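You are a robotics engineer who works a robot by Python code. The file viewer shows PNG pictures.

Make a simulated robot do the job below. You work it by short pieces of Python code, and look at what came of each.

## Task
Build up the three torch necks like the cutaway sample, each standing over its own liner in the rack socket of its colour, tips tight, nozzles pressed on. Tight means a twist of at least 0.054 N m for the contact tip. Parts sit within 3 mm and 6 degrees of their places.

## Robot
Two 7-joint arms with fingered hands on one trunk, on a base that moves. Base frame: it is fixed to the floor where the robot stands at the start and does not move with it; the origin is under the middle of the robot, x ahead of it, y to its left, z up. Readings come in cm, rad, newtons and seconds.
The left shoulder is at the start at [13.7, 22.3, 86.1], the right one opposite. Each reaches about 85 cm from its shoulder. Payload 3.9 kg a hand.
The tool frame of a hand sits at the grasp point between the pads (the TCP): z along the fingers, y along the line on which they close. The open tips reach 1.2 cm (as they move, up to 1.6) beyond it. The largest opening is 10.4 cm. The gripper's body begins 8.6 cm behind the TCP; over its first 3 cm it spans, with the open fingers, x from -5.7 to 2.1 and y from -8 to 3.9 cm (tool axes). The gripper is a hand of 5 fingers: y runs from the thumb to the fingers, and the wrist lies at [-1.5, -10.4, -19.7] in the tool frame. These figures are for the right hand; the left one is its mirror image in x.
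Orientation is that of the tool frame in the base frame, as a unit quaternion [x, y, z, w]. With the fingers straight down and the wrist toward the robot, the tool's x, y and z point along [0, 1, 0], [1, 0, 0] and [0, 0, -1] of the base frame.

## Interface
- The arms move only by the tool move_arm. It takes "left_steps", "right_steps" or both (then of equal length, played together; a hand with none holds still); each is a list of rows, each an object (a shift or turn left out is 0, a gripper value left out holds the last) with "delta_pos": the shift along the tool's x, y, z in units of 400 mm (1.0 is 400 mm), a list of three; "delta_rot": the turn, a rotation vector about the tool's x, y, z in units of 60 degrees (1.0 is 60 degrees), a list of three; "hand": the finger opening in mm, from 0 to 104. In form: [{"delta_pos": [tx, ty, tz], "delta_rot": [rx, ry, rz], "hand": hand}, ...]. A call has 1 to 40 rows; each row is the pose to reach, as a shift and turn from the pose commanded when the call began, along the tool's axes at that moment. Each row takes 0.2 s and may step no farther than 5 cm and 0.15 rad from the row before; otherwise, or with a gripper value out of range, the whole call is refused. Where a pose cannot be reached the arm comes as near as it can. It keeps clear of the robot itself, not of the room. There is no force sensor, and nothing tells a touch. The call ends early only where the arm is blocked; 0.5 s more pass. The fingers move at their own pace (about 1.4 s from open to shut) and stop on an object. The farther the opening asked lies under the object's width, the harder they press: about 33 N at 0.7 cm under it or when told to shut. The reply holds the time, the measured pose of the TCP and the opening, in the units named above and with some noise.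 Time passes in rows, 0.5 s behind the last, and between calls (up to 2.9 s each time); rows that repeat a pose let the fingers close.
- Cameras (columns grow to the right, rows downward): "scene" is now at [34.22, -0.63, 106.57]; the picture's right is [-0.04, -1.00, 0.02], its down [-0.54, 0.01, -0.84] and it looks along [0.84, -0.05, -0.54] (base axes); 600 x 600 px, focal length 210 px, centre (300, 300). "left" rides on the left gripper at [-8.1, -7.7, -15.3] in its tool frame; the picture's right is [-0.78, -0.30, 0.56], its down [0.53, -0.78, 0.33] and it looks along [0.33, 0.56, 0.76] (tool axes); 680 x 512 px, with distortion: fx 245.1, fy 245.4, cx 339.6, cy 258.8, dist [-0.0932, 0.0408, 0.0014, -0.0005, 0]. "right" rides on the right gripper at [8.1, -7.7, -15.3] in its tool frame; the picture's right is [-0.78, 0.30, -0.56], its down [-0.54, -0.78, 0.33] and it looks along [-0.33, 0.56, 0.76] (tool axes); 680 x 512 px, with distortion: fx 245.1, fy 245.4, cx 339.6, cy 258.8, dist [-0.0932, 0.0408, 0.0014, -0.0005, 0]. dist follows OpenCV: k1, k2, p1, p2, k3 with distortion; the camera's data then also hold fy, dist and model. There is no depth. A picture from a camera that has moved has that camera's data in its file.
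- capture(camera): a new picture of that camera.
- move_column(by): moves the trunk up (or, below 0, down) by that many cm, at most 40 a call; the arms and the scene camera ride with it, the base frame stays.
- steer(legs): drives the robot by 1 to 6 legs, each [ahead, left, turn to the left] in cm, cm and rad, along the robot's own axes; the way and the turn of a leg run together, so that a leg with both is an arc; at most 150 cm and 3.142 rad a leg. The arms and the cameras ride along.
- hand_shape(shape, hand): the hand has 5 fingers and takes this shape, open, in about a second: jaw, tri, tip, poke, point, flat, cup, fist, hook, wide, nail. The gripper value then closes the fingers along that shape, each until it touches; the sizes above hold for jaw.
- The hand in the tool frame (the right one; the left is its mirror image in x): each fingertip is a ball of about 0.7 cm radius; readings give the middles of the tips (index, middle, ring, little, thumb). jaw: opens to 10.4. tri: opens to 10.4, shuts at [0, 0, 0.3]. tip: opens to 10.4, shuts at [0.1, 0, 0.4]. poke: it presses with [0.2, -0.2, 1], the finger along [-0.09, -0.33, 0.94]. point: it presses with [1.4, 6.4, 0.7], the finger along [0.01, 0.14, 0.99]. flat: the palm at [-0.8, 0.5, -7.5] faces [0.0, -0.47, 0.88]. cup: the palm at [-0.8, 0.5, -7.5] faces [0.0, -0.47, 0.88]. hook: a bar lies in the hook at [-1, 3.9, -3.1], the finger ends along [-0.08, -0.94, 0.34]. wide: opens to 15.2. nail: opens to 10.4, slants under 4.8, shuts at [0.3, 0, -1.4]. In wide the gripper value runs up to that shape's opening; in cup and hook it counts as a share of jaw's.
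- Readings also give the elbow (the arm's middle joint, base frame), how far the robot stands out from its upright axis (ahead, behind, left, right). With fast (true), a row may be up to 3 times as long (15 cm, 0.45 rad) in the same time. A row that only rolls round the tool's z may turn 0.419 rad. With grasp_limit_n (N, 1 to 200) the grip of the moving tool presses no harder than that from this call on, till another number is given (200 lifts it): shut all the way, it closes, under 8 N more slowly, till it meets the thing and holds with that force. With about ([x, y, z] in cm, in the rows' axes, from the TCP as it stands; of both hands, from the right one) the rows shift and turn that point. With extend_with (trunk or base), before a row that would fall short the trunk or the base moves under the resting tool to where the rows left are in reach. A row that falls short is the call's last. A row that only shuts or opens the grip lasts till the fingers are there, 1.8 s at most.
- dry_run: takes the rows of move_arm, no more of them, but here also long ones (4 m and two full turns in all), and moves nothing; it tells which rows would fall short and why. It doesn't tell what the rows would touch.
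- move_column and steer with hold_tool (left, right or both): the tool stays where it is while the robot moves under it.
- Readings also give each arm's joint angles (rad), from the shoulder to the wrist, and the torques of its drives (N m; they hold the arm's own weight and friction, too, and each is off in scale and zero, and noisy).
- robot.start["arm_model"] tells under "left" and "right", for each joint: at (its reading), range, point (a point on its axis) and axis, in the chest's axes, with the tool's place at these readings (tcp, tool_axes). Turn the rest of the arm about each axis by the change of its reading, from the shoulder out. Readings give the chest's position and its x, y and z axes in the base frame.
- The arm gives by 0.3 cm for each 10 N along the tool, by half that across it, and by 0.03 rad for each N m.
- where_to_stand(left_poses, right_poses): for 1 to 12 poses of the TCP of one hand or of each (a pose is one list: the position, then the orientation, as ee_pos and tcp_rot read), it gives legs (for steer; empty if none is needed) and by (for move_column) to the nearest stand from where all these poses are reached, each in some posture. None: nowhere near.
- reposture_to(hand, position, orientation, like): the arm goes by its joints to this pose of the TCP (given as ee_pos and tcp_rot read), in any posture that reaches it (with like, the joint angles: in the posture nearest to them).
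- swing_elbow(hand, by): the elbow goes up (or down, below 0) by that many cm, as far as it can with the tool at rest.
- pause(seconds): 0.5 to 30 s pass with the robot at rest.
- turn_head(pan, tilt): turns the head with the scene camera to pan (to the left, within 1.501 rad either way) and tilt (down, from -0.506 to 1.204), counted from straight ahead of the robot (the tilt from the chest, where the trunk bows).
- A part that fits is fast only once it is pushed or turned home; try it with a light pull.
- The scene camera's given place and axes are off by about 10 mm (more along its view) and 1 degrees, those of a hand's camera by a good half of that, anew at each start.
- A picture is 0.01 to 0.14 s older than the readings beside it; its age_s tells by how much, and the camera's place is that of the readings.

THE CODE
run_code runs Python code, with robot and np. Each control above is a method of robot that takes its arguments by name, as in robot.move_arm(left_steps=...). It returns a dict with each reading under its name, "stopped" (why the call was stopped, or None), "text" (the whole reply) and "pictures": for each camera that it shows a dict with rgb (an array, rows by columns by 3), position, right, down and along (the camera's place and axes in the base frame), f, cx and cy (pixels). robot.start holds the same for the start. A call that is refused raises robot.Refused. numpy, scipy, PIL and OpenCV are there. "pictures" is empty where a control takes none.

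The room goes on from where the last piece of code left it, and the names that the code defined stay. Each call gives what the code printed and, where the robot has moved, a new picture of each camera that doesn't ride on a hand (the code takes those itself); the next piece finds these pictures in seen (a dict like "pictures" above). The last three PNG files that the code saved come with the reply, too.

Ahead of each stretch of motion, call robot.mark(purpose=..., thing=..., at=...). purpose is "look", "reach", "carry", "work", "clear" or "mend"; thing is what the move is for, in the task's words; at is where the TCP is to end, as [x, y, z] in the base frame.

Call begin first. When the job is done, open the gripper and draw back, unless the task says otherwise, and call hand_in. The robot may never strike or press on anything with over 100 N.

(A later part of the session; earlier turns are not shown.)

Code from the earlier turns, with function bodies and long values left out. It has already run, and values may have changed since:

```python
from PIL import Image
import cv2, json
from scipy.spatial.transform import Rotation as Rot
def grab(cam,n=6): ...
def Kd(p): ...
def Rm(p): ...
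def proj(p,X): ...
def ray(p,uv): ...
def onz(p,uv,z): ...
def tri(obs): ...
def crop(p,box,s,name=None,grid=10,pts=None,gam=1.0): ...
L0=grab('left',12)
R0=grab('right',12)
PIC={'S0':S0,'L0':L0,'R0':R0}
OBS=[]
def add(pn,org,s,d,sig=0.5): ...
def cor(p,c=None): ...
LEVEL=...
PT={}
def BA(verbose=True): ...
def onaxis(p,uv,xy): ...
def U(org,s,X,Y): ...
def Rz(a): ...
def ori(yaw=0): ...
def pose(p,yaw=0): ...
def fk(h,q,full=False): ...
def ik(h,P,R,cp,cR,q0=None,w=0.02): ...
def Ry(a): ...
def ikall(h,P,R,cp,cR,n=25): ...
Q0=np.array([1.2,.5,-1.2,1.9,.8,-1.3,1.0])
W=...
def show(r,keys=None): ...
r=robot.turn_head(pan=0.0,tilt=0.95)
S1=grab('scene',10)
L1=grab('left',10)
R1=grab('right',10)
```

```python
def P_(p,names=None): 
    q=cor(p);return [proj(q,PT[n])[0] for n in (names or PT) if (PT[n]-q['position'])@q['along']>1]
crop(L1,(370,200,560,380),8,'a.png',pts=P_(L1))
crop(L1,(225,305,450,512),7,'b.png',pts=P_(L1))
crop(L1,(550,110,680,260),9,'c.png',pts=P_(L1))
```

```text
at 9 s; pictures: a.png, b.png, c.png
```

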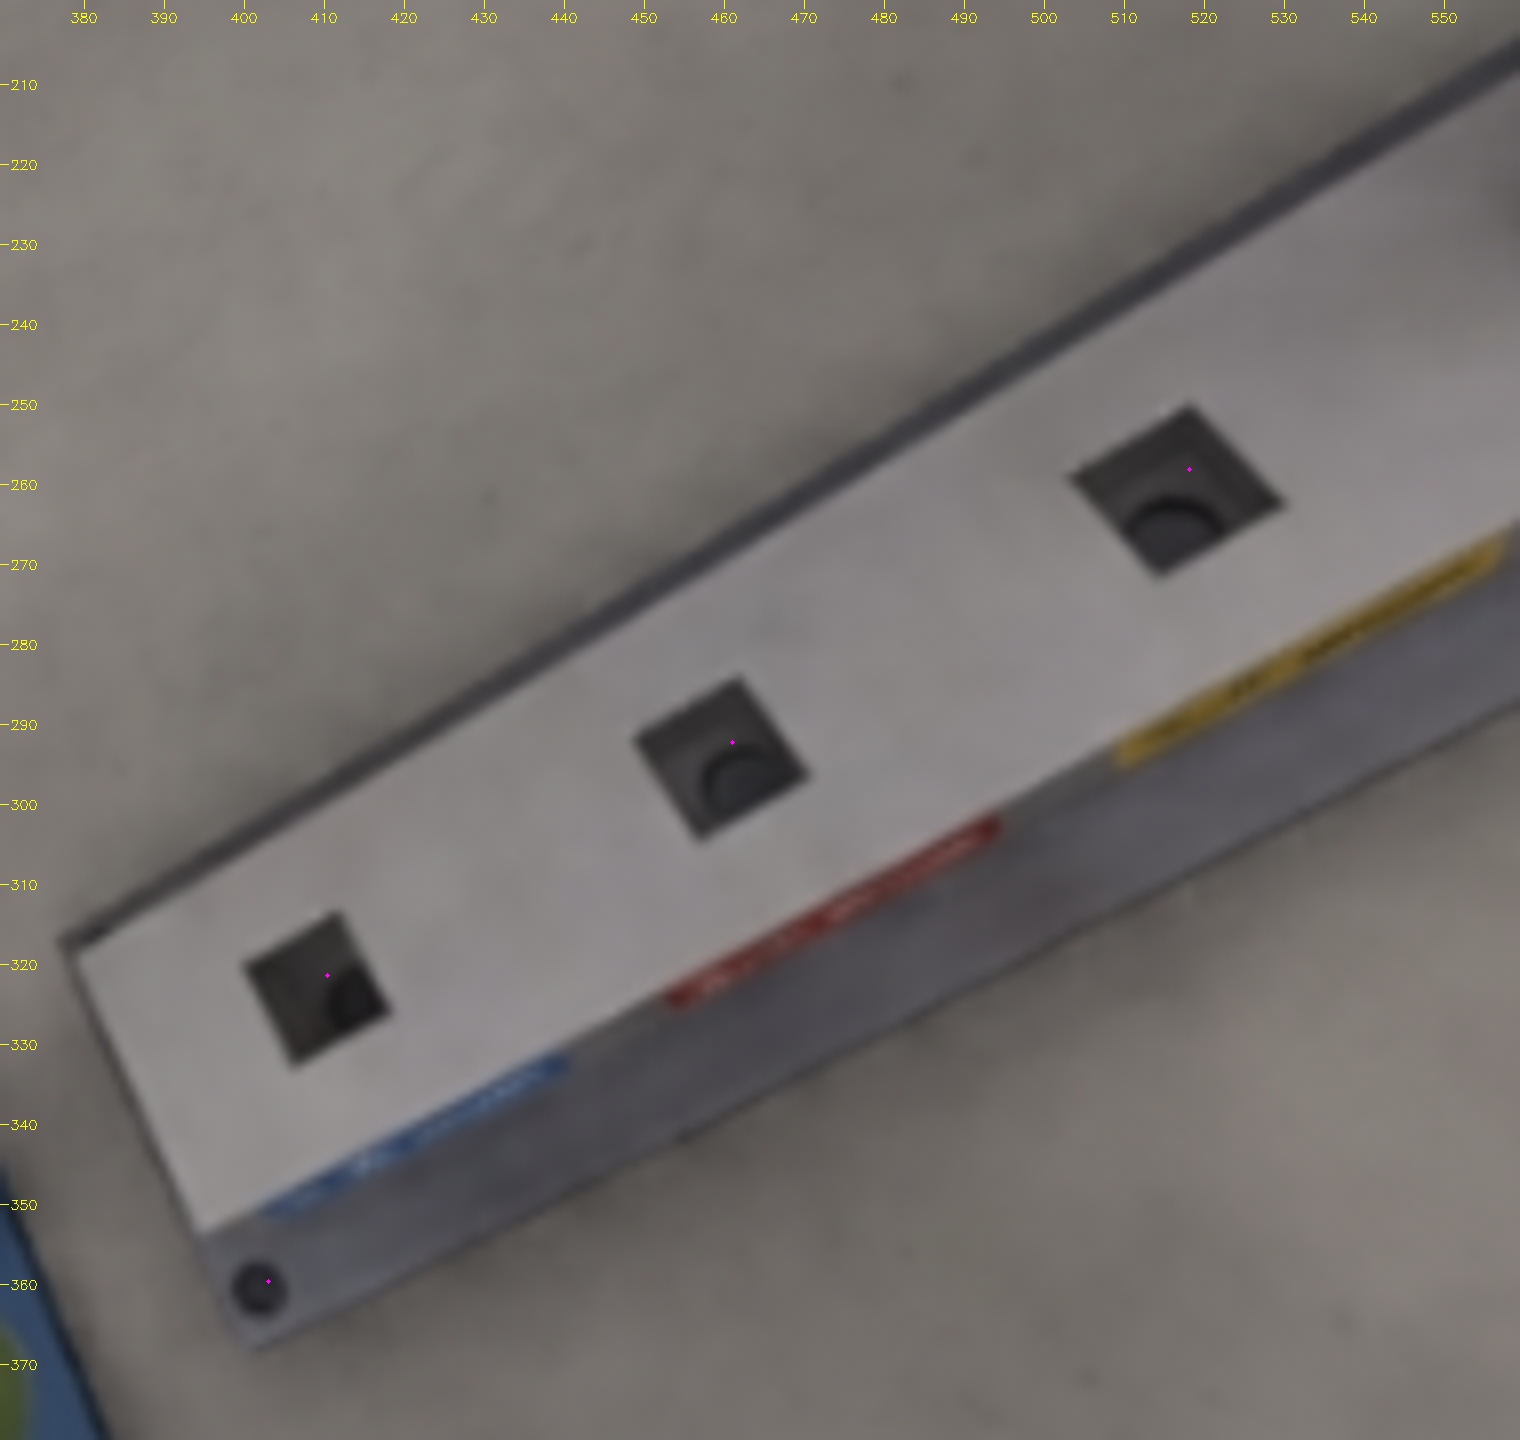

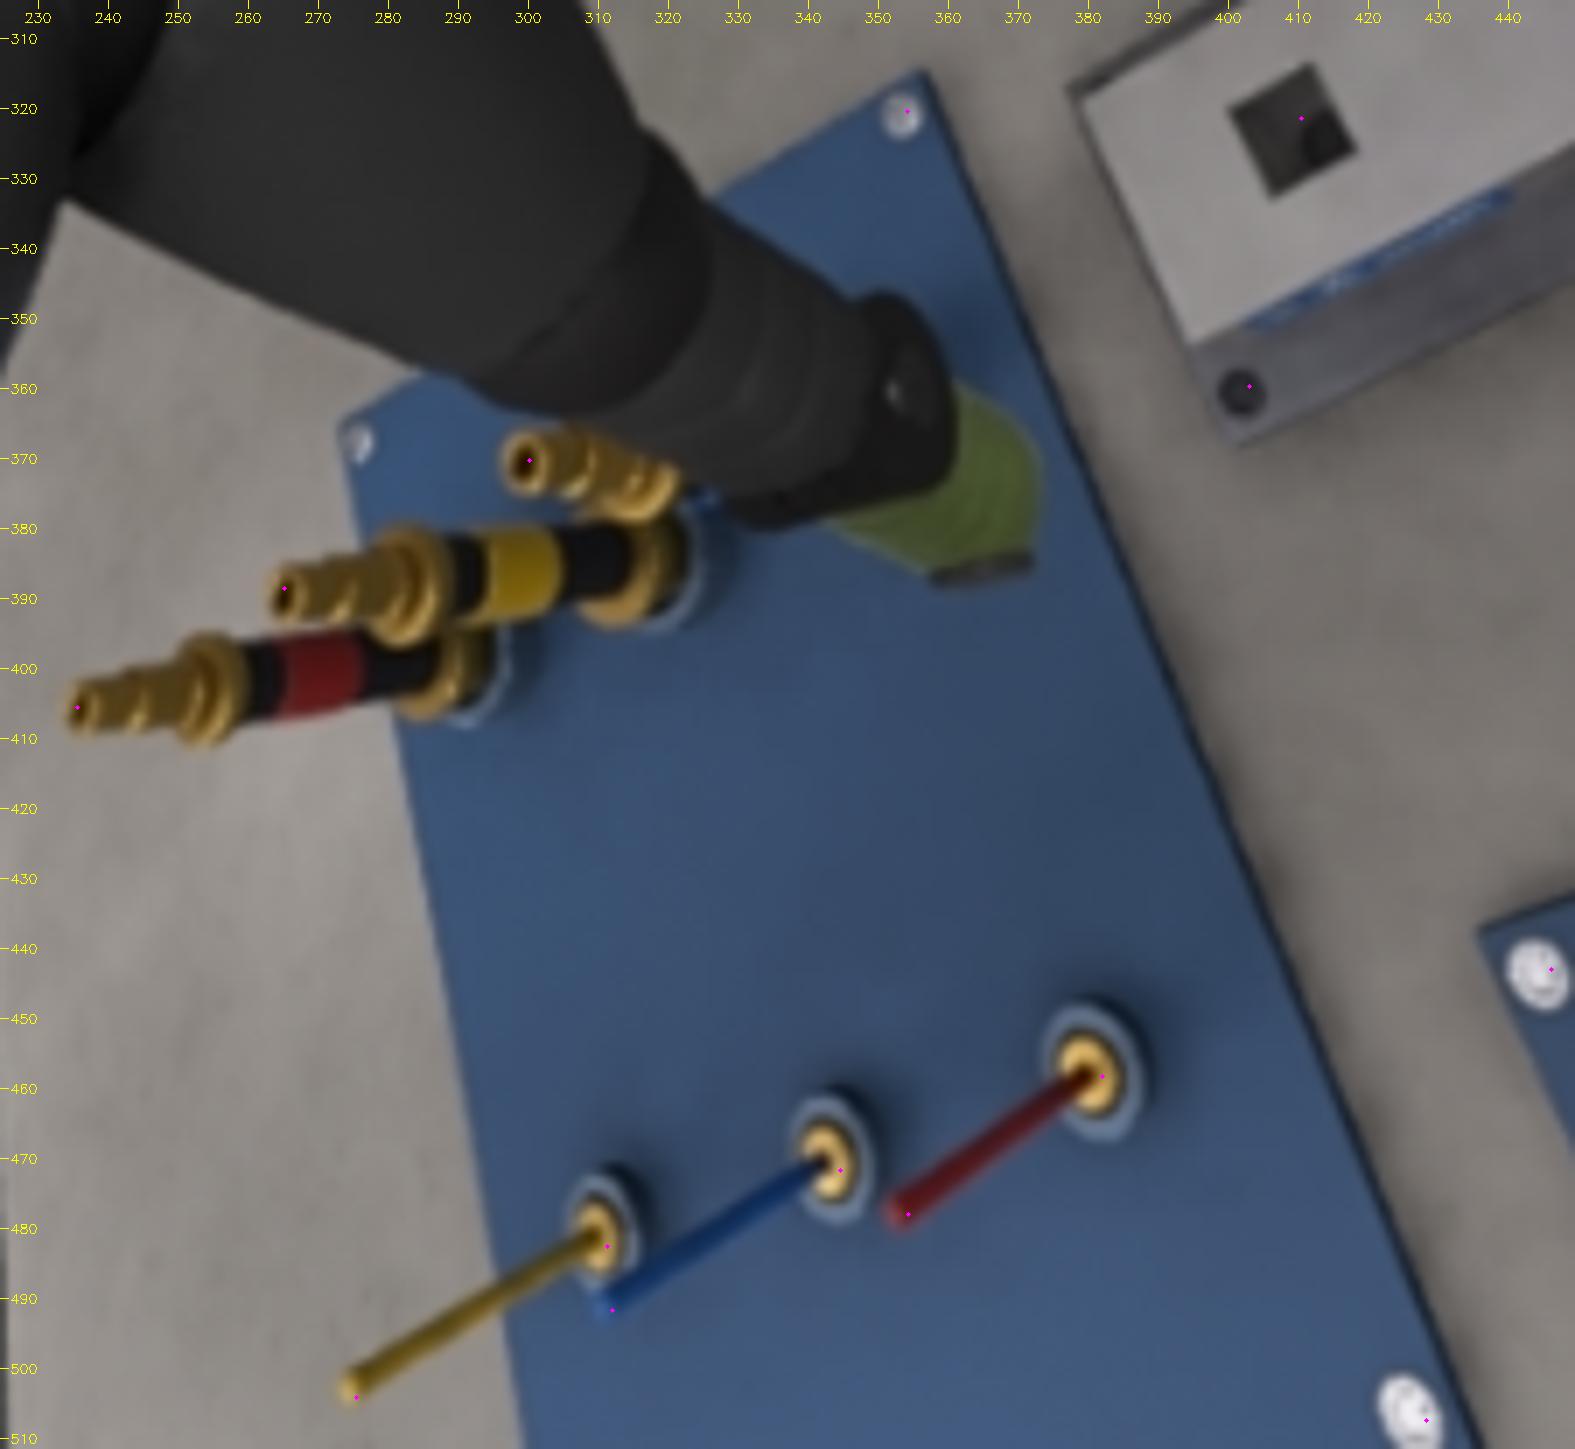

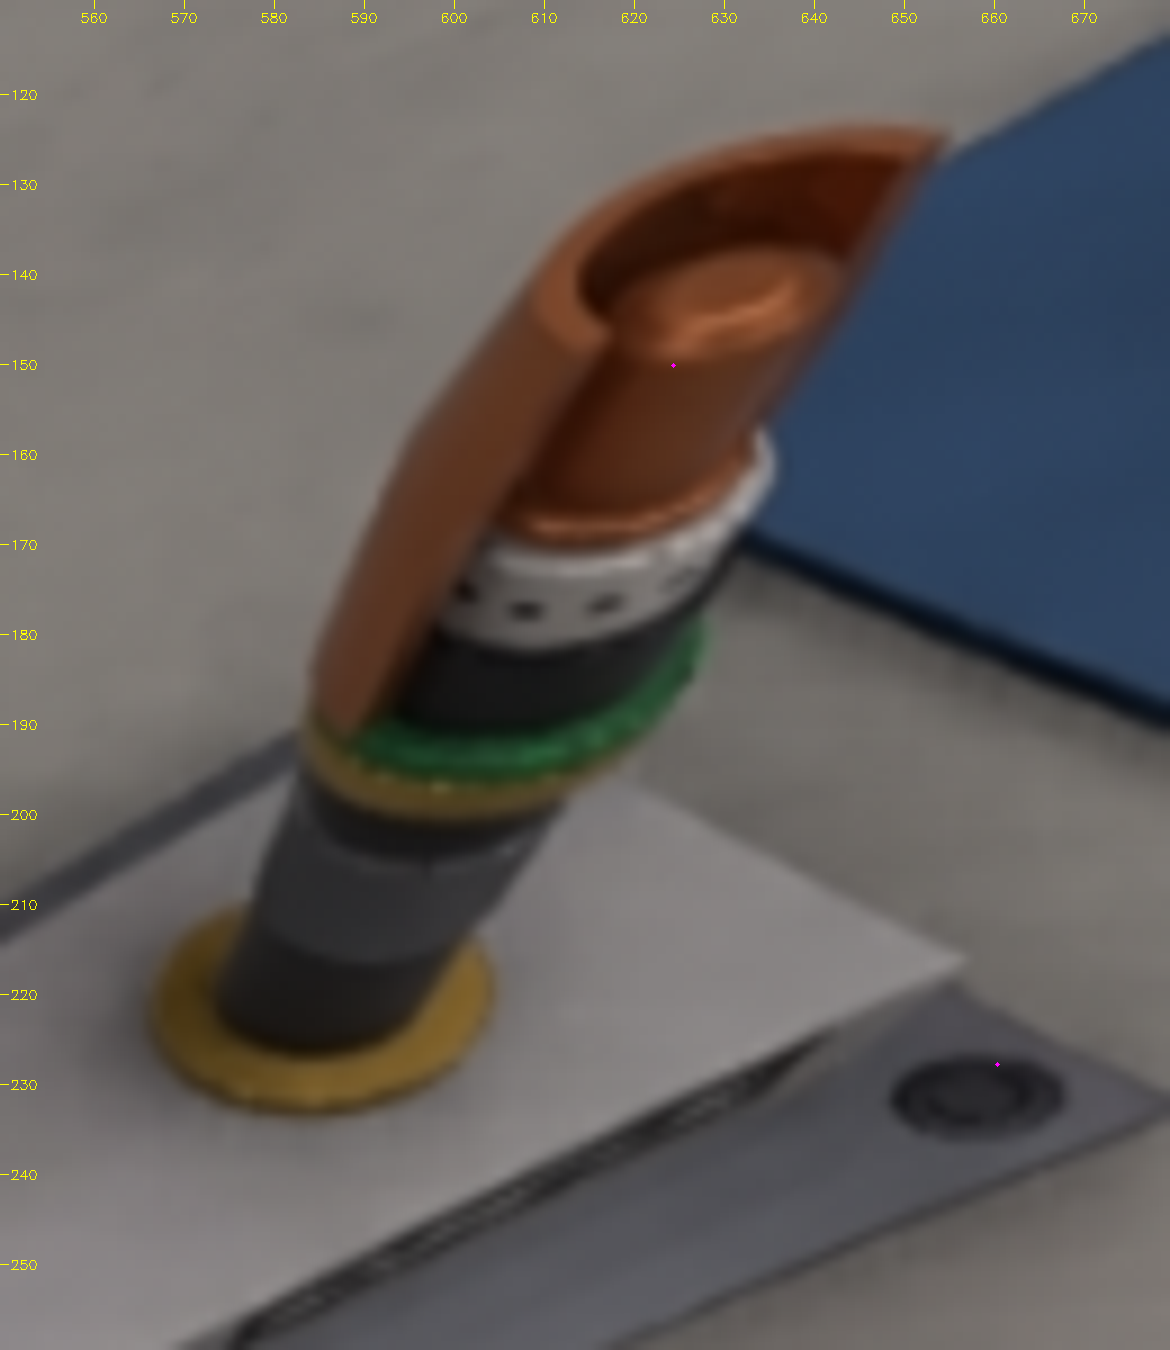

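```python
def diag(c):
    c=[np.array([*p,1.]) for p in c];x=np.cross(np.cross(c[0],c[2]),np.cross(c[1],c[3]));return tuple(x[:2]/x[2])
PIC.update(L1=L1,R1=R1,S1=S1)
cB=[(241,963),(339,908),(393,1015),(294,1070)];cR_=[(631,738),(740,675),(811,775),(700,844)];cY=[(1065,477),(1191,402),(1288,504),(1160,579)]
add('L1',(370,200),8,dict(sB=diag(cB),sR=diag(cR_),sY=diag(cY),kNL=(260,1289)),0.3)
add('L1',(225,305),7,dict(lbR=(1088,1074),lbB=(826,1163),lbY=(595,1237),ltR=(900,1214),ltB=(604,1308),ltY=(350,1391),ntB=(526,462),ntY=(285,597),ntR=(79,711)))
add('S0',(40,228),8,dict(ntR=(710,85),ntY=(1014,87)))
add('L1',(550,110),9,dict(kNR=(978,1097)))
LEVEL.append(['ntB','ntY','ntR']);LEVEL[0].append('lFL')
PT['lFL']=onz(cor(L1),U((225,305),7,358,442),80.6)
SCREWS=['mFL','mNL','mFR','mNR','lFR','lNR','lNL','lFL','rFL','rFR','rNL','rNR']
def circ(C,r,n=36):
    t=np.linspace(0,2*np.pi,n,endpoint=False);return np.array(C)+r*np.c_[np.cos(t),np.sin(t),0*t]
def rectify(p,C,half,res=0.02,z=None):
    # top view of the plane z round C (rows: -x, columns: -y)
    n=int(half/res);g=np.arange(-n,n+1)*res
    X=np.stack(np.meshgrid(C[0]-g,C[1]-g,indexing='ij'),-1).reshape(-1,2);X=np.c_[X,np.full(len(X),C[2] if z is None else z)]
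    uv=proj(p,X).astype(np.float32).reshape(2*n+1,2*n+1,2)
    return cv2.remap(p['rgb'].astype(np.float32),uv[...,0],uv[...,1],cv2.INTER_CUBIC,borderValue=(0,0,0)),g
def screw(p,n):
    q=cor(p);C=PT[n].copy()
    d=(C-q['position'])@Rm(q).T
    if d[2]<3 or abs(d[0]/d[2])>1.55 or abs(d[1]/d[2])>1.2: return None
    for it in range(3):
        uv=proj(q,circ(C,0.7));H,Wd=p['rgb'].shape[:2]
        if uv.min()<1 or uv[:,0].max()>Wd-2 or uv[:,1].max()>H-2:return None
        im,g=rectify(q,C,0.9,0.03);rr=np.hypot(*np.meshgrid(g,g))
        rim=im[(rr>0.68)&(rr<0.76)];bg=np.median(rim,0)
        if bg[2]<bg[0]*1.35: return None
        w=np.clip((im[...,0]-bg[0]-15)/40,0,1)*(rr<0.72)
        a=w.sum()*0.03**2
        if a<0.3:return None
        C[0]-=(w.sum(1)@g)/w.sum();C[1]-=(w.sum(0)@g)/w.sum()
    frac=np.mean(rim[:,2]>rim[:,0]*1.25)
    if frac<0.85 or np.linalg.norm(C-PT[n])>0.7 or a>1.35:return None
    return proj(q,C)[0],a
def autoadd(pn,sig=0.35):
    global OBS
    got=[]
    for n in SCREWS:
        s=screw(PIC[pn],n)
        if s is not None:
            OBS[:]=[o for o in OBS if not(o[0]==pn and o[1]==n)];OBS.append((pn,n,s[0],sig));got.append((n,round(s[1],2),(s[0]-proj(cor(PIC[pn]),PT[n])[0]).round(1).tolist()))
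    print(pn,got)
for pn in ('L1','R1','S1'):autoadd(pn)
BA(False)
crop(R1,(0,190,310,420),5,'a.png',pts=P_(R1))
crop(S1,(135,250,465,380),5,'b.png',pts=P_(S1))
crop(L1,(430,400,680,512),6,'c.png',pts=P_(L1))
```

```text
L1 [('mFL', np.float32(1.11), [-1.7, 0.8]), ('lFR', np.float32(0.93), [-0.6, 0.8])]
R1 [('mNR', np.float32(1.11), [-1.6, 1.6]), ('lFR', np.float32(0.98), [-1.0, 1.3]), ('rNL', np.float32(1.05), [-1.6, 1.6])]
S1 [('mNL', np.float32(1.06), [0.2, 0.7]), ('mNR', np.float32(1.06), [-0.5, 0.7]), ('lNR', np.float32(1.14), [0.2, 0.8]), ('rNL', np.float32(1.01), [-0.8, 0.8])]
cost 19.83400511168238 111
at 9 s; pictures: a.png, b.png, c.png
```

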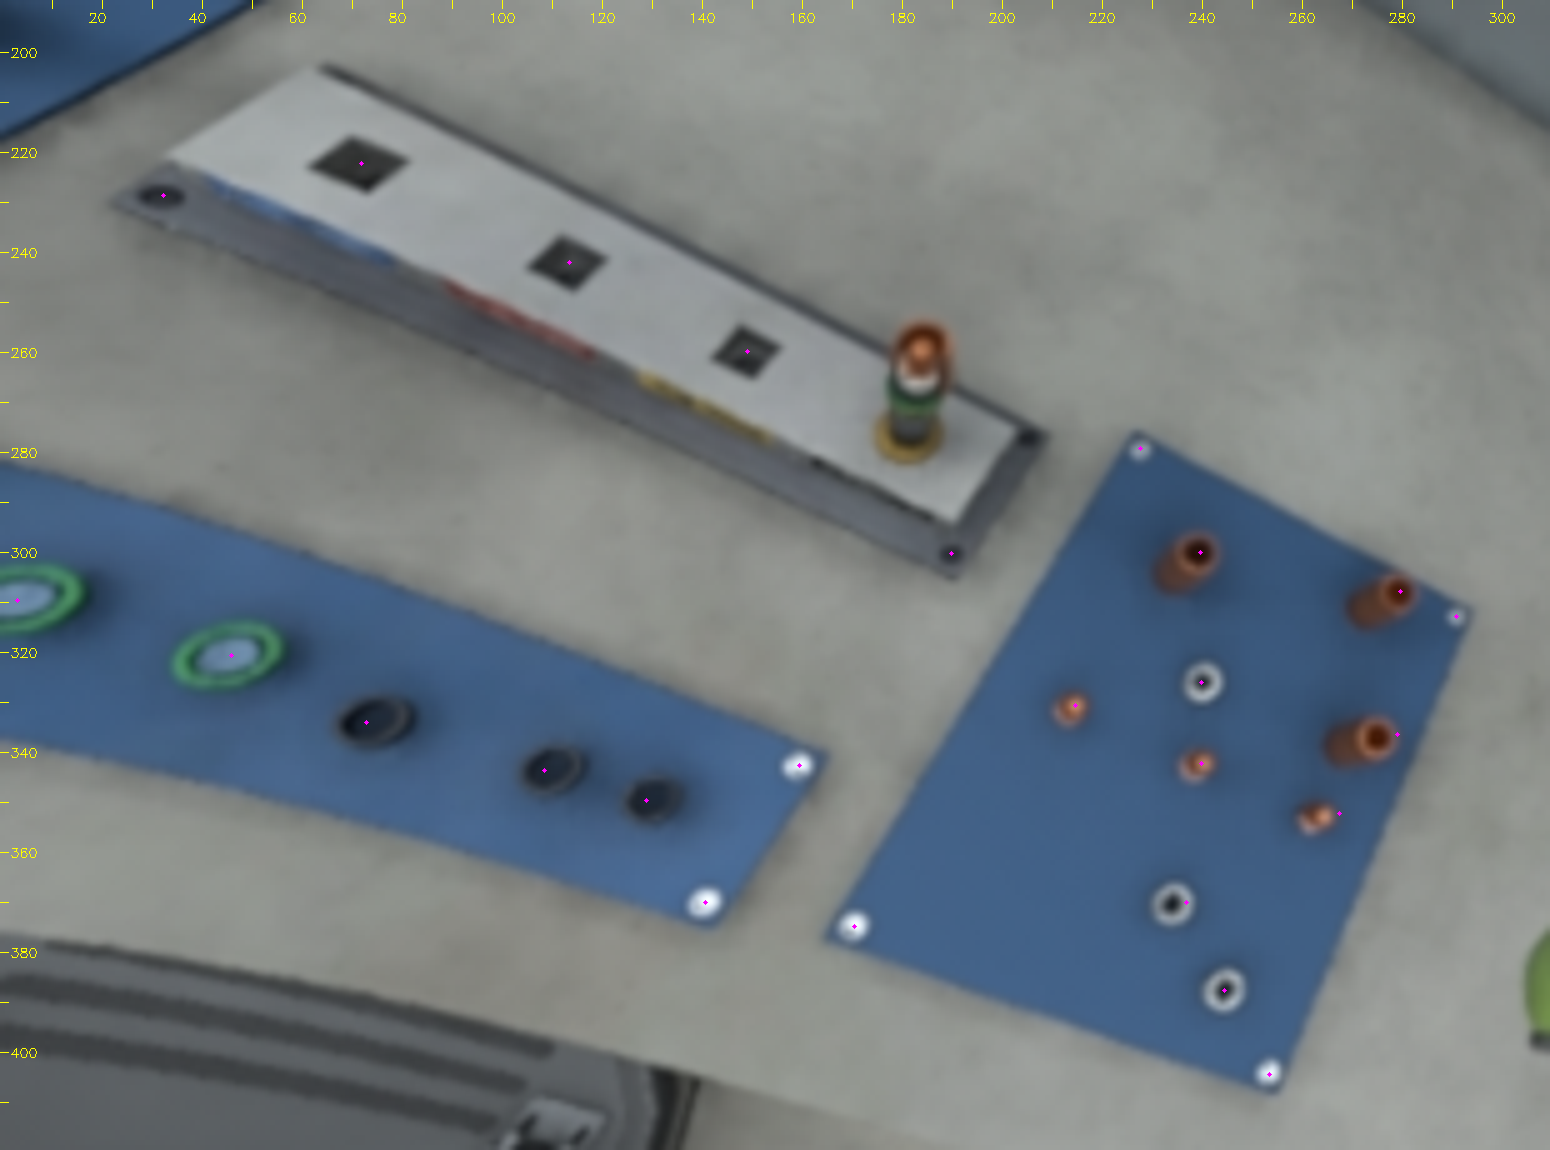

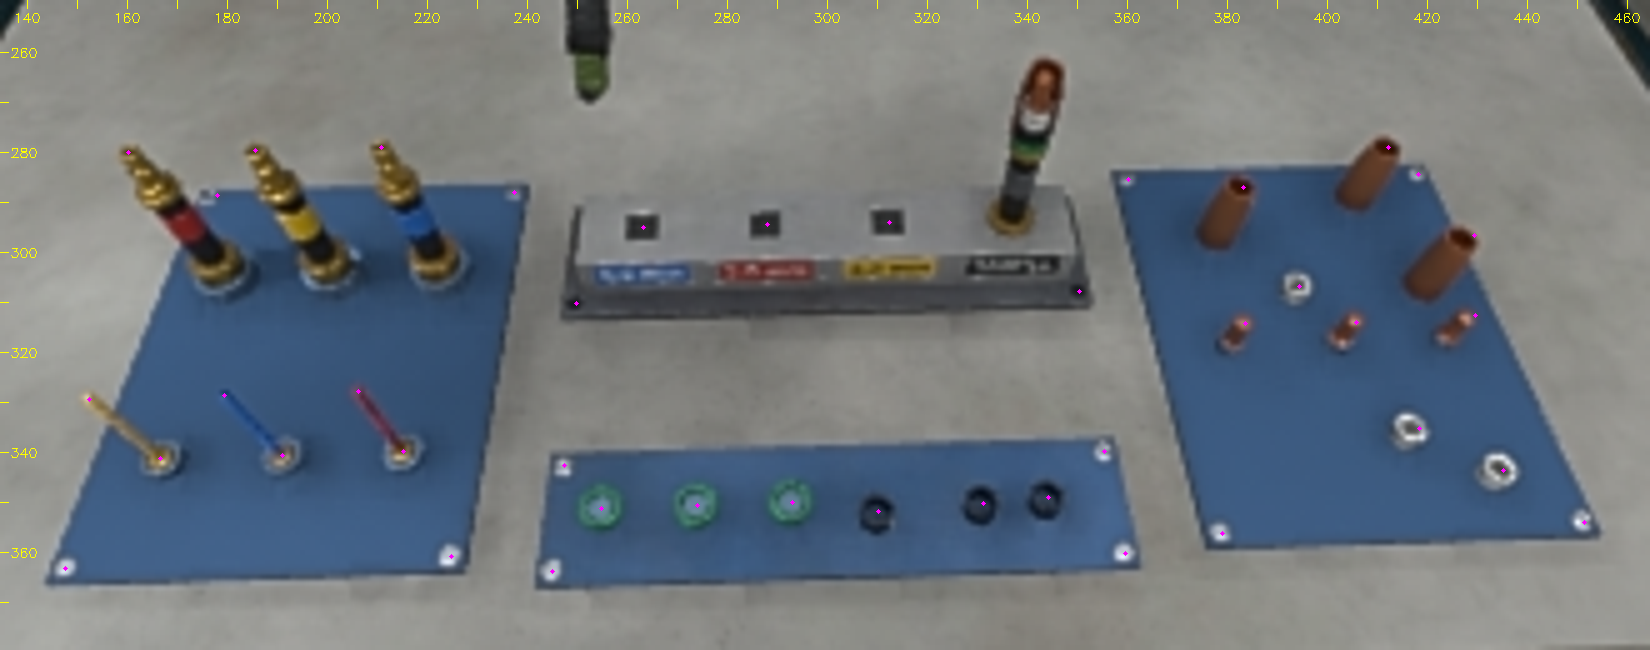

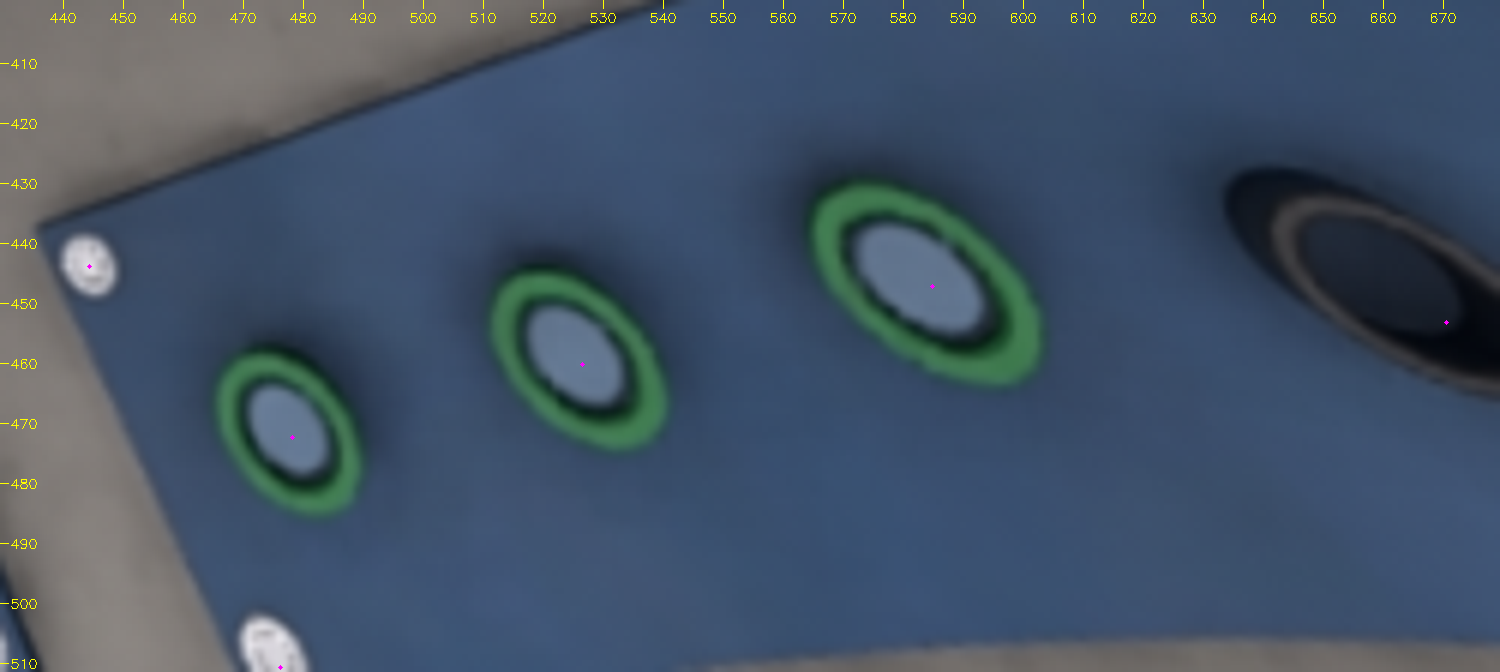

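```python
add('R1',(0,190),5,dict(sB=(359,164),sR=(567,263),sY=(746,352),kNL=(161,196),kNR=(950,555),n1=(1198,553),n2=(1399,592),n3=(1378,737),t1=(1076,706),t2=(1203,762),t3=(1324,816),d1=(1204,682),d2=(1174,903),d3=(1226,990),g3=(227,656),rFL=(1140,451),rFR=(1456,616),rNR=(1268,1073),mFR=(798,766)),0.4)
add('S0',(385,252),8,dict(n3=(861,198),t3=(940,338),d2=(955,540)))
add('S1',(135,250),5,dict(sB=(642,227),sR=(765,224),sY=(888,221),n1=(1242,186),n2=(1387,146),n3=(1462,238),lFL=(207,196),lNL=(66,568),rNR=(1583,521),rFL=(1127,180),rFR=(1418,173),lFR=(513,193),mFL=(563,467),mFR=(1104,451)),0.5)
add('L1',(225,305),7,dict(lFL=(358,442),lNR=(1410,1413)),0.6)
add('L1',(430,400),6,dict(g1=(290,433),g2=(580,359),g3=(927,283)),0.6)
for g in LEVEL:
    if 'n1' in g:g.append('n3')
    if 't1' in g:g.append('t3')
    if 'd1' in g:g.append('d2')
BA()
l1=cor(L1)
for c in (cB,cR_,cY):
    X=np.array([onz(l1,U((370,200),8,*p),PT['sB'][2]) for p in c]);e=np.roll(X,-1,0)-X
    print(np.linalg.norm(e,axis=1),np.degrees(np.arctan2(e[:,1],e[:,0])))
```

```text
scene [ 0.4   -0.008  0.702  0.016  0.008 -0.005] [0.256 0.205 0.177 0.002 0.001 0.001]
left [ 0.082  0.296 -0.597 -0.014 -0.013  0.006] [0.232 0.196 0.176 0.001 0.002 0.001]
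right [-0.234  0.029 -0.129  0.007 -0.002 -0.002] [0.22  0.213 0.181 0.001 0.001 0.001]
b1 [ 61.23 -12.31  82.51] [0.19 0.26 0.19] []
b2 [ 61.76 -18.25  82.51] [0.19 0.26 0.19] []
b3 [ 62.12 -22.02  82.51] [0.19 0.26 0.19] []
d1 [ 77.1  -40.46  82.09] [0.19 0.27 0.18] []
d2 [ 66.77 -44.6   82.09] [0.18 0.27 0.18] []
d3 [ 64.14 -48.99  82.1 ] [0.18 0.27 0.18] []
g1 [61.49  3.38 82.15] [0.18 0.25 0.17] []
g2 [61.68 -2.02 82.15] [0.18 0.25 0.17] []
g3 [61.87 -7.42 82.15] [0.17 0.25 0.17] []
kNL [75.85  7.05 81.22] [0.18 0.26 0.17] []
kNR [ 77.06 -26.1   81.22] [0.17 0.26 0.17] []
lFL [84.6  34.17 81.01] [0.21 0.31 0.17] []
lFR [85.3  12.76 81.01] [0.18 0.26 0.17] []
lNL [58.26 32.99 81.01] [0.19 0.29 0.17] []
lNR [59.09 11.75 81.  ] [0.18 0.26 0.17] []
lbB [64.76 22.58 81.79] [0.18 0.26 0.17] []
lbR [65.06 15.57 81.79] [0.18 0.26 0.17] []
lbY [64.53 29.64 81.79] [0.18 0.27 0.17] []
ltB [64.76 22.53 89.29] [0.18 0.26 0.17] []
ltR [65.03 15.54 89.28] [0.18 0.26 0.17] []
ltY [64.48 29.55 89.29] [0.18 0.27 0.18] []
mFL [64.52  6.16 81.01] [0.17 0.26 0.17] []
mFR [ 65.65 -26.09  81.02] [0.17 0.26 0.17] []
mNL [58.25  5.89 81.01] [0.18 0.26 0.17] []
mNR [ 59.45 -26.34  81.02] [0.17 0.25 0.17] []
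n1 [ 81.83 -36.34  86.38] [0.18 0.26 0.17] []
n2 [ 85.34 -46.9   86.38] [0.19 0.27 0.17] []
n3 [ 77.77 -49.37  86.38] [0.18 0.27 0.17] []
ntB [78.01 15.98 94.05] [0.18 0.26 0.17] []
ntR [77.47 29.99 94.06] [0.19 0.28 0.17] []
ntY [77.73 22.95 94.06] [0.19 0.27 0.17] []
rFL [ 86.85 -31.05  81.01] [0.19 0.26 0.17] []
rFR [ 87.6  -52.18  81.01] [0.2  0.28 0.17] []
rNL [ 60.67 -32.09  81.01] [0.17 0.26 0.17] []
rNR [ 61.4  -53.23  81.02] [0.18 0.27 0.17] []
sB [79.58  2.59 84.56] [0.17 0.25 0.16] []
sR [79.88 -5.42 84.55] [0.17 0.25 0.16] []
sY [ 80.17 -13.41  84.55] [0.17 0.25 0.16] []
t1 [ 72.87 -35.23  84.1 ] [0.18 0.26 0.17] []
t2 [ 73.11 -42.15  84.1 ] [0.18 0.26 0.17] []
t3 [ 73.38 -49.18  84.1 ] [0.19 0.27 0.17] []
cost 26.826687543856792 152
[2.105 2.105 2.059 2.137] [ -88.647 -179.241   92.24     2.022]
[2.067 1.998 2.082 2.103] [ -88.594 -177.627   94.314    1.987]
[2.122 2.077 2.059 2.107] [ -88.132 -177.766   92.659    3.95 ]
at 9 s; pictures: none, as the robot has not moved
```

```python
robot.mark(purpose='reach',thing='yellow liner',at=[64.5,29.6,88.3])
r=robot.hand_shape(shape='tip',hand='left');LAST=r
print(r['left_fingertips'],r['left_width'],r['left_ee_pos'],r['left_tcp_rot'])
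c=robot.capture(camera='left');print([k for k in c.keys()]);print(c.get('left_ee_pos'),c['pictures']['left']['position'])
L2=grab('left',6)
def tcp(r,h): return np.array(r[h+'_ee_pos'],float),Rot.from_quat(r[h+'_tcp_rot']).as_matrix()
for p,rr in ((L0,robot.start),(L2,r)):
    P,R=tcp(rr,'left');print(R.T@(p['position']-P),(R.T@Rm(p).T).T.round(4).tolist())
P,R=tcp(r,'left')
crop(L2,(180,160,440,440),5,'a.png',pts=proj(cor(L2),np.array(r['left_fingertips'])@R.T+P))
```

```text
[[-0.12, 5.85, 0.34], [0.88, -0.46, -4.24], [2.48, -0.73, -5.14], [3.71, -0.9, -5.61], [-0.02, -5.86, 0.19]] 10.31 [78.83, 1.09, 104.01] [0.706, 0.708, -0.001, 0.0]
['stopped', 'text', 'taken', 'pictures']
None [ 71.32  -6.86 119.18]
[ -8.099  -7.71  -15.221] [[-0.7774, -0.2949, 0.5556], [0.5327, -0.7785, 0.3321], [0.3346, 0.5541, 0.7623]]
[ -7.95   -7.554 -15.148] [[-0.7742, -0.2953, 0.5598], [0.5356, -0.777, 0.3308], [0.3372, 0.5559, 0.7597]]
at 10 s; pictures: scene, a.png
```

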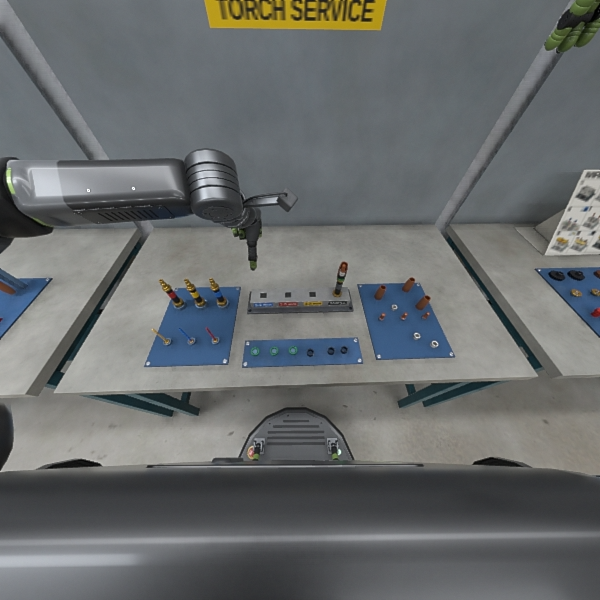

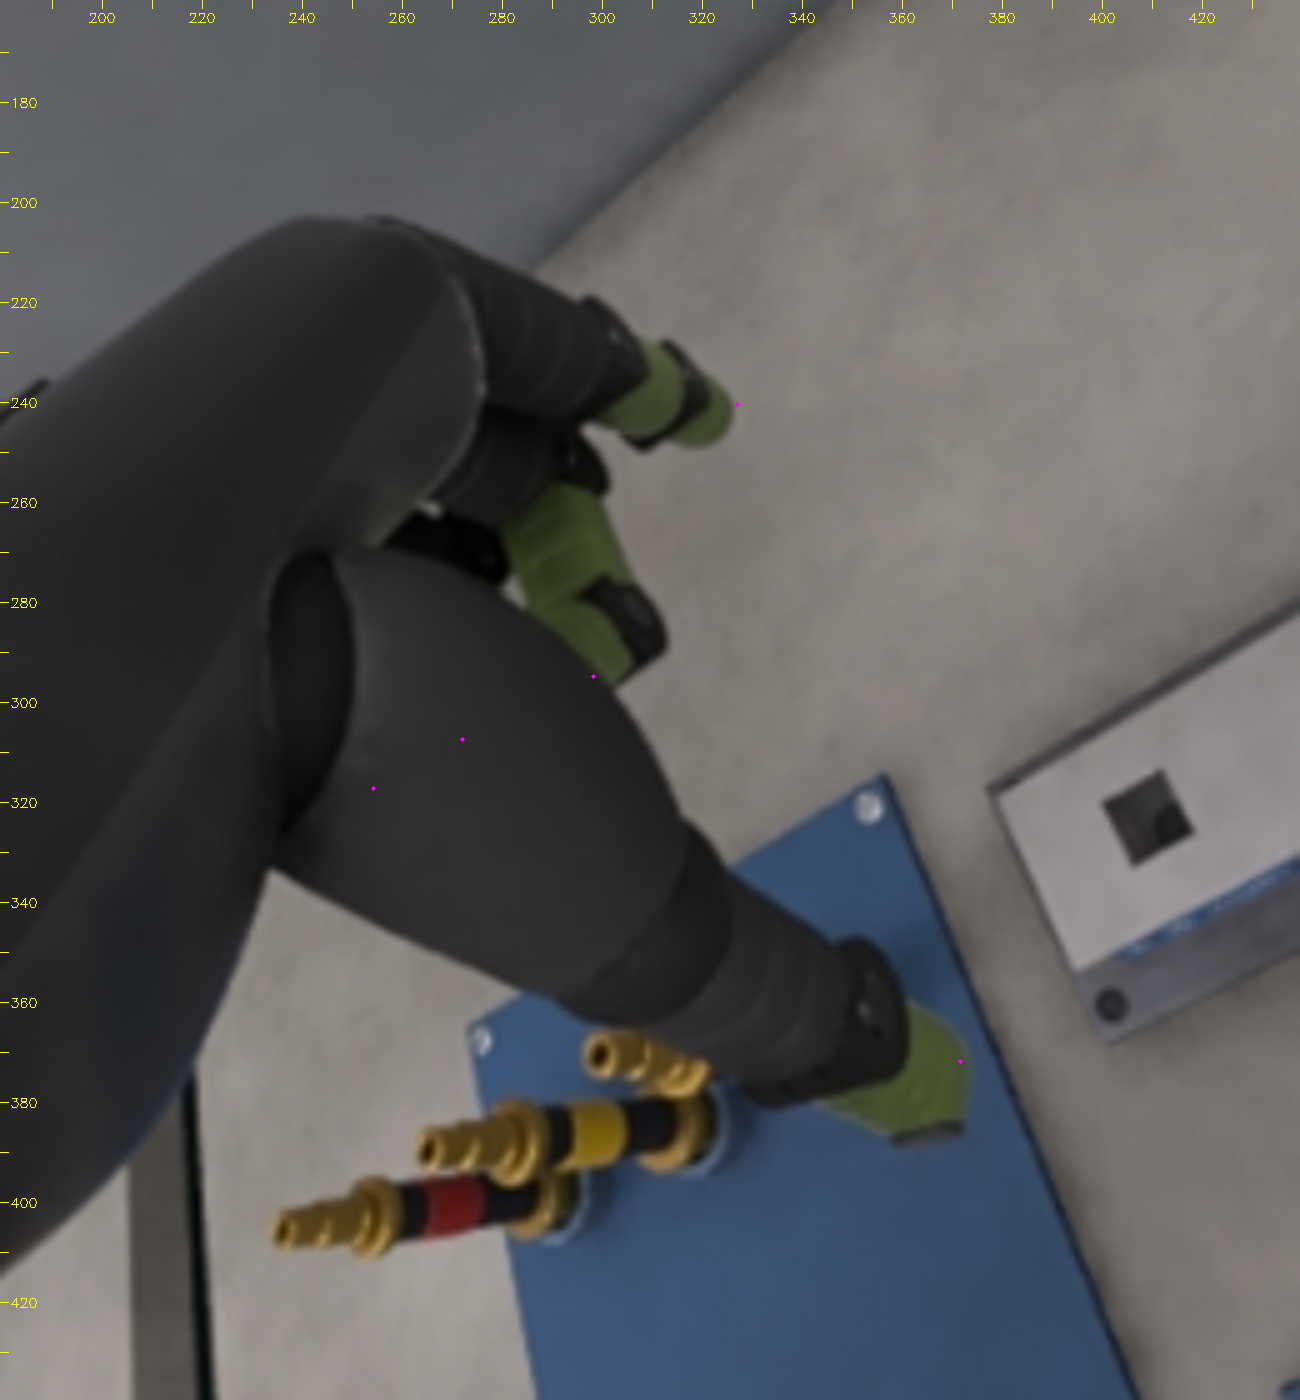

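```python
print(c['text'],c['taken'])
print(L1['position'],L2['position'],L1['along'],L2['along'])
R2=grab('right',2);print(R1['position'],R2['position'])
for p,rr in ((R0,robot.start),(R2,r)):
    P,R=tcp(rr,'right');print(R.T@(p['position']-P),(R.T@Rm(p).T).T.round(4).tolist())
for rr in (robot.start,r):
  for h in ('left','right'):
    cp=np.array(rr['chest position']);cR=np.array(rr['chest axes']).T
    P,R=fk(h,rr[h+'_joint angles']);P0,R0_=tcp(rr,h)
    print(h,cR@P+cp-P0,Rot.from_matrix(cR@R@R0_.T).as_rotvec())
P,R=tcp(r,'left')
print(proj(L2,np.array(r['left_fingertips'])@R.T+P))
P,R=tcp(robot.start,'left')
a=crop(L0,(260,200,400,400),6,pts=proj(L0,np.array(robot.start['left_fingertips'])@R.T+P))
P,R=tcp(robot.start,'right')
b=crop(R0,(290,210,430,410),6,pts=proj(R0,np.array(robot.start['right_fingertips'])@R.T+P))
Image.fromarray(np.hstack([a,b])).save('a.png')
```

```text
taken 
[ 71.33  -6.86 119.18] [ 71.32  -6.86 119.18] [ 0.554  0.337 -0.761] [ 0.554  0.338 -0.761]
[ 62.84 -30.71 152.42] [ 62.83 -30.71 152.43]
[  8.122  -7.692 -15.198] [[-0.7753, 0.2967, -0.5576], [-0.5366, -0.7751, 0.3336], [-0.3332, 0.5578, 0.7601]]
[  8.059  -7.686 -15.305] [[-0.7757, 0.2954, -0.5577], [-0.5347, -0.777, 0.3321], [-0.3353, 0.5558, 0.7607]]
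left [-0.334  0.087  0.05 ] [-0.    -0.003  0.   ]
right [-0.363  0.114  0.086] [ 0.    -0.003  0.   ]
left [-0.192  0.17   0.088] [ 0.003 -0.002  0.003]
right [-0.362 -0.064  0.076] [-0.003 -0.003  0.   ]
[[324.461 246.493]
 [294.308 304.169]
 [266.705 317.291]
 [248.087 327.413]
 [370.099 384.687]]
at 10 s; pictures: a.png
```

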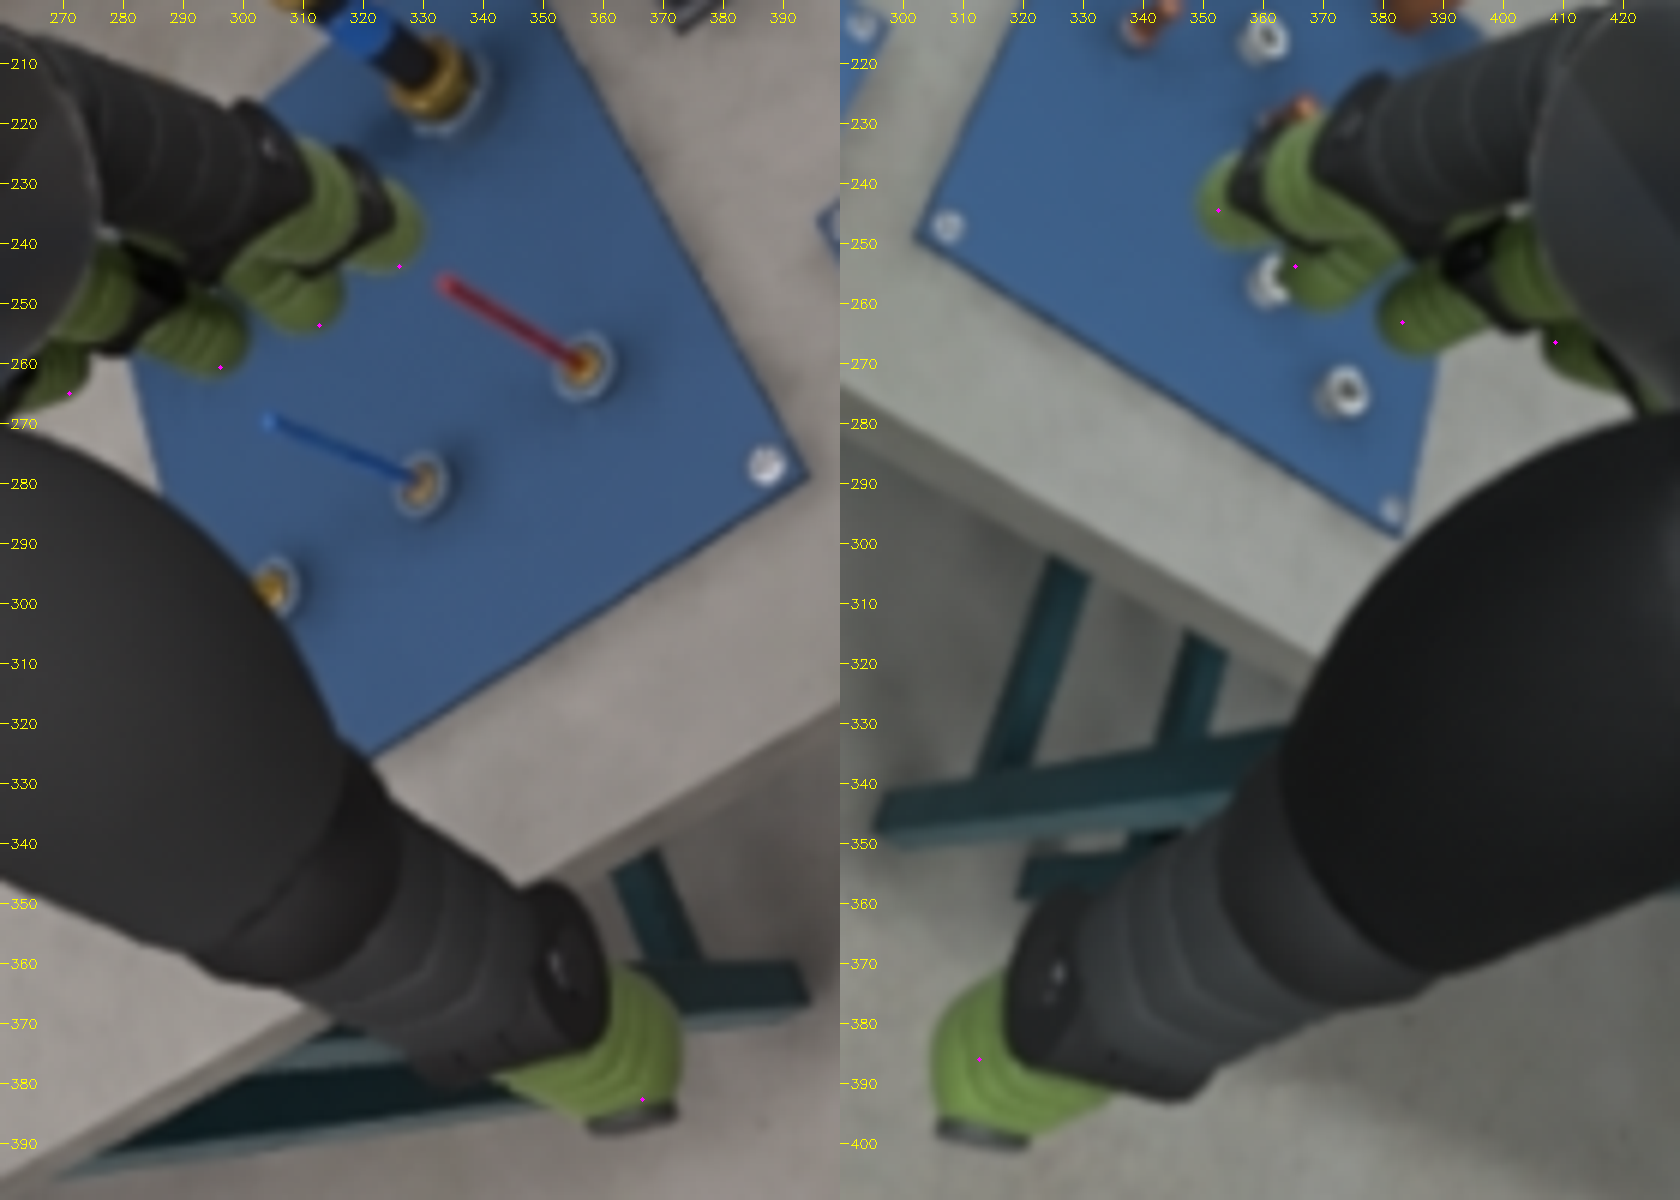

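```python
from scipy.spatial.transform import Slerp
from scipy.ndimage import gaussian_filter1d
CMD={};HW={'left':104.,'right':104.};LOG=[]
def sync(h,r=None):
    CMD[h]=tcp(r or LAST,h)
sync('left');sync('right')
def path(h,wps,v=4.0,w=0.12,acc=1.3,rad=3.0,vend=None,hand=None,start=None):
    """wps: list of (pos, R or yaw or None). smooth rows (P,R,hand)"""
    P0,R0_=start or CMD[h];Ps=[np.array(P0,float)];Rs=[R0_]
    for p,R in wps:
        Ps.append(np.array(p,float));Rs.append(Rs[-1] if R is None else (ori(R) if np.isscalar(R) else R))
    Ps=np.array(Ps);rr=Rot.from_matrix(np.array(Rs))
    seg=np.maximum(np.maximum(np.linalg.norm(np.diff(Ps,axis=0),axis=1),(rr[1:]*rr[:-1].inv()).magnitude()*v/w),1e-4)
    S=np.r_[0,np.cumsum(seg)];ds=min(0.05,S[-1]/20);s=np.linspace(0,S[-1],int(S[-1]/ds)+2)
    X=np.c_[[np.interp(s,S,Ps[:,k]) for k in range(3)]].T
    if len(wps)>1 and rad>0:
        sg=rad/2/(s[1]-s[0]);n=min(int(4*sg),len(X)-1)
        Xp=np.vstack([2*X[0]-X[n:0:-1],X,2*X[-1]-X[-2:-n-2:-1]]);X=gaussian_filter1d(Xp,min(sg,n/4),axis=0)[n:n+len(s)];X[-1]=Ps[-1]
    vv=np.minimum(v,np.minimum(np.sqrt(2*acc*s+.04*acc**2),np.sqrt(2*(vend or acc)*(S[-1]-s)+.04*(vend or acc)**2)))
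    t=np.r_[0,np.cumsum(np.diff(s)/(.5*(vv[1:]+vv[:-1])))];N=max(1,int(np.ceil(t[-1])))
    si=np.interp(np.arange(1,N+1)*t[-1]/N,t,s);sl=Slerp(S,rr)
    return [(np.array([np.interp(a,s,X[:,k]) for k in range(3)]),sl(min(a,S[-1])).as_matrix(),hand) for a in si]
def steps(h,rows):
    P0,R0_=CMD[h];out=[]
    for P,R,w in rows:
        d=dict(delta_pos=(R0_.T@(P-P0)/40).tolist(),delta_rot=(Rot.from_matrix(R0_.T@R).as_rotvec()/np.radians(60)).tolist())
        if w is not None:d['hand']=float(w)
        out.append(d)
    return out
def run(left=None,right=None,quiet=False,**kw):
    global LAST
    rows={h:list(v) for h,v in(('left',left),('right',right)) if v}
    n=max(len(v) for v in rows.values())
    for h in rows: rows[h]+= [(rows[h][-1][0],rows[h][-1][1],None)]*(n-len(rows[h]))
    for i in range(0,n,40):
        r=robot.move_arm(**{h+'_steps':steps(h,v[i:i+40]) for h,v in rows.items()},**kw);LAST=r
        for h,v in rows.items():
            CMD[h]=v[i:i+40][-1][:2]
            for q in v[i:i+40]:
                if q[2] is not None:HW[h]=q[2]
        if r['stopped']:
            print('STOPPED',r['stopped']);print(r['text']);break
    LOG.append(r)
    if not quiet:
        for h in rows:
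            P,R=tcp(r,h);print(h,'t',r['time_s'],'pos',P,'err',(P-CMD[h][0]).round(2),'rot err',Rot.from_matrix(R@CMD[h][1].T).as_rotvec().round(3),'w',r[h+'_width'],'q',r[h+'_joint angles'],'tq',r[h+'_joint torques'])
    return r
def dry(h,rows):
    r=robot.dry_run(**{h+'_steps':steps(h,rows[:40])});return r['text']
rows=path('left',[((66.5,27,98.5),-30),((64.5,29.6,93.0),-30)],hand=30)
print(len(rows),dry('left',rows))
print(np.array([q[0] for q in rows]))
```

```text
12 every row is in reach
left fingertips at the last pose, as now bent (base frame): [[69.5, 26.8, 92.9], [64.6, 30.8, 97.4], [65.1, 32.3, 98.4], [65.6, 33.4, 98.8], [59.4, 32.7, 93.0]]
[[ 78.468   1.851 103.848]
 [ 77.593   3.688 103.457]
 [ 76.207   6.602 102.838]
 [ 74.576  10.029 102.109]
 [ 72.945  13.457 101.38 ]
 [ 71.314  16.884 100.651]
 [ 69.683  20.312  99.922]
 [ 68.052  23.738  99.191]
 [ 66.497  26.832  97.998]
 [ 65.416  28.408  95.513]
 [ 64.768  29.252  93.737]
 [ 64.5    29.6    93.   ]]
at 10 s; pictures: scene
```

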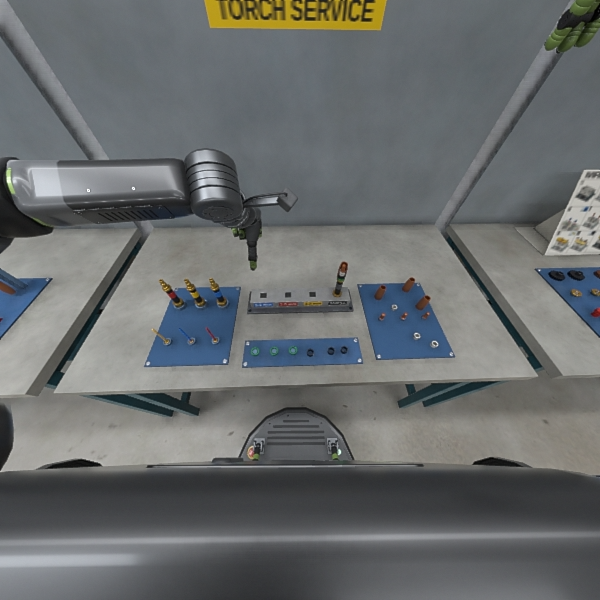

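```python
run(left=path('left',[((66.5,27,98.5),-42),((64.5,29.6,92.0),-45)],hand=24))
L3=grab('left',8);PIC['L3']=L3;L3['r']=LAST
cp=np.array(LAST['chest position']);cR=np.array(LAST['chest axes']).T
q,e,m=ik('right',(72,-36,112),ori(40),cp,cR,Q0,w=0.005);print(q,e,m,cR@fk('right',q,True)[2][3]+cp)
QR=q
autoadd('L3')
crop(L3,(0,0,680,512),2,'a.png',pts=P_(L3),grid=20)
```

```text
left t 13.8 pos [64.57 29.78 92.04] err [0.07 0.18 0.04] rot err [-0.002 -0.001  0.005] w 2.18 q [1.499, 1.665, -1.792, 2.012, 1.822, -0.721, -0.634] tq [6.5, -0.18, 7.12, 0.31, 0.46, 0.65, -0.08]
[ 1.327  1.241 -0.893  1.991  1.646 -1.353  0.047] 0.0005882081748296937 0.5218408321284302 [ 43.506 -61.07  119.001]
L3 [('mFL', np.float32(0.89), [0.2, -1.5]), ('mNL', np.float32(0.94), [-0.5, -1.4]), ('lNR', np.float32(1.0), [0.1, -1.8]), ('lNL', np.float32(1.03), [-0.1, -2.6])]
at 14 s; pictures: scene, a.png
```

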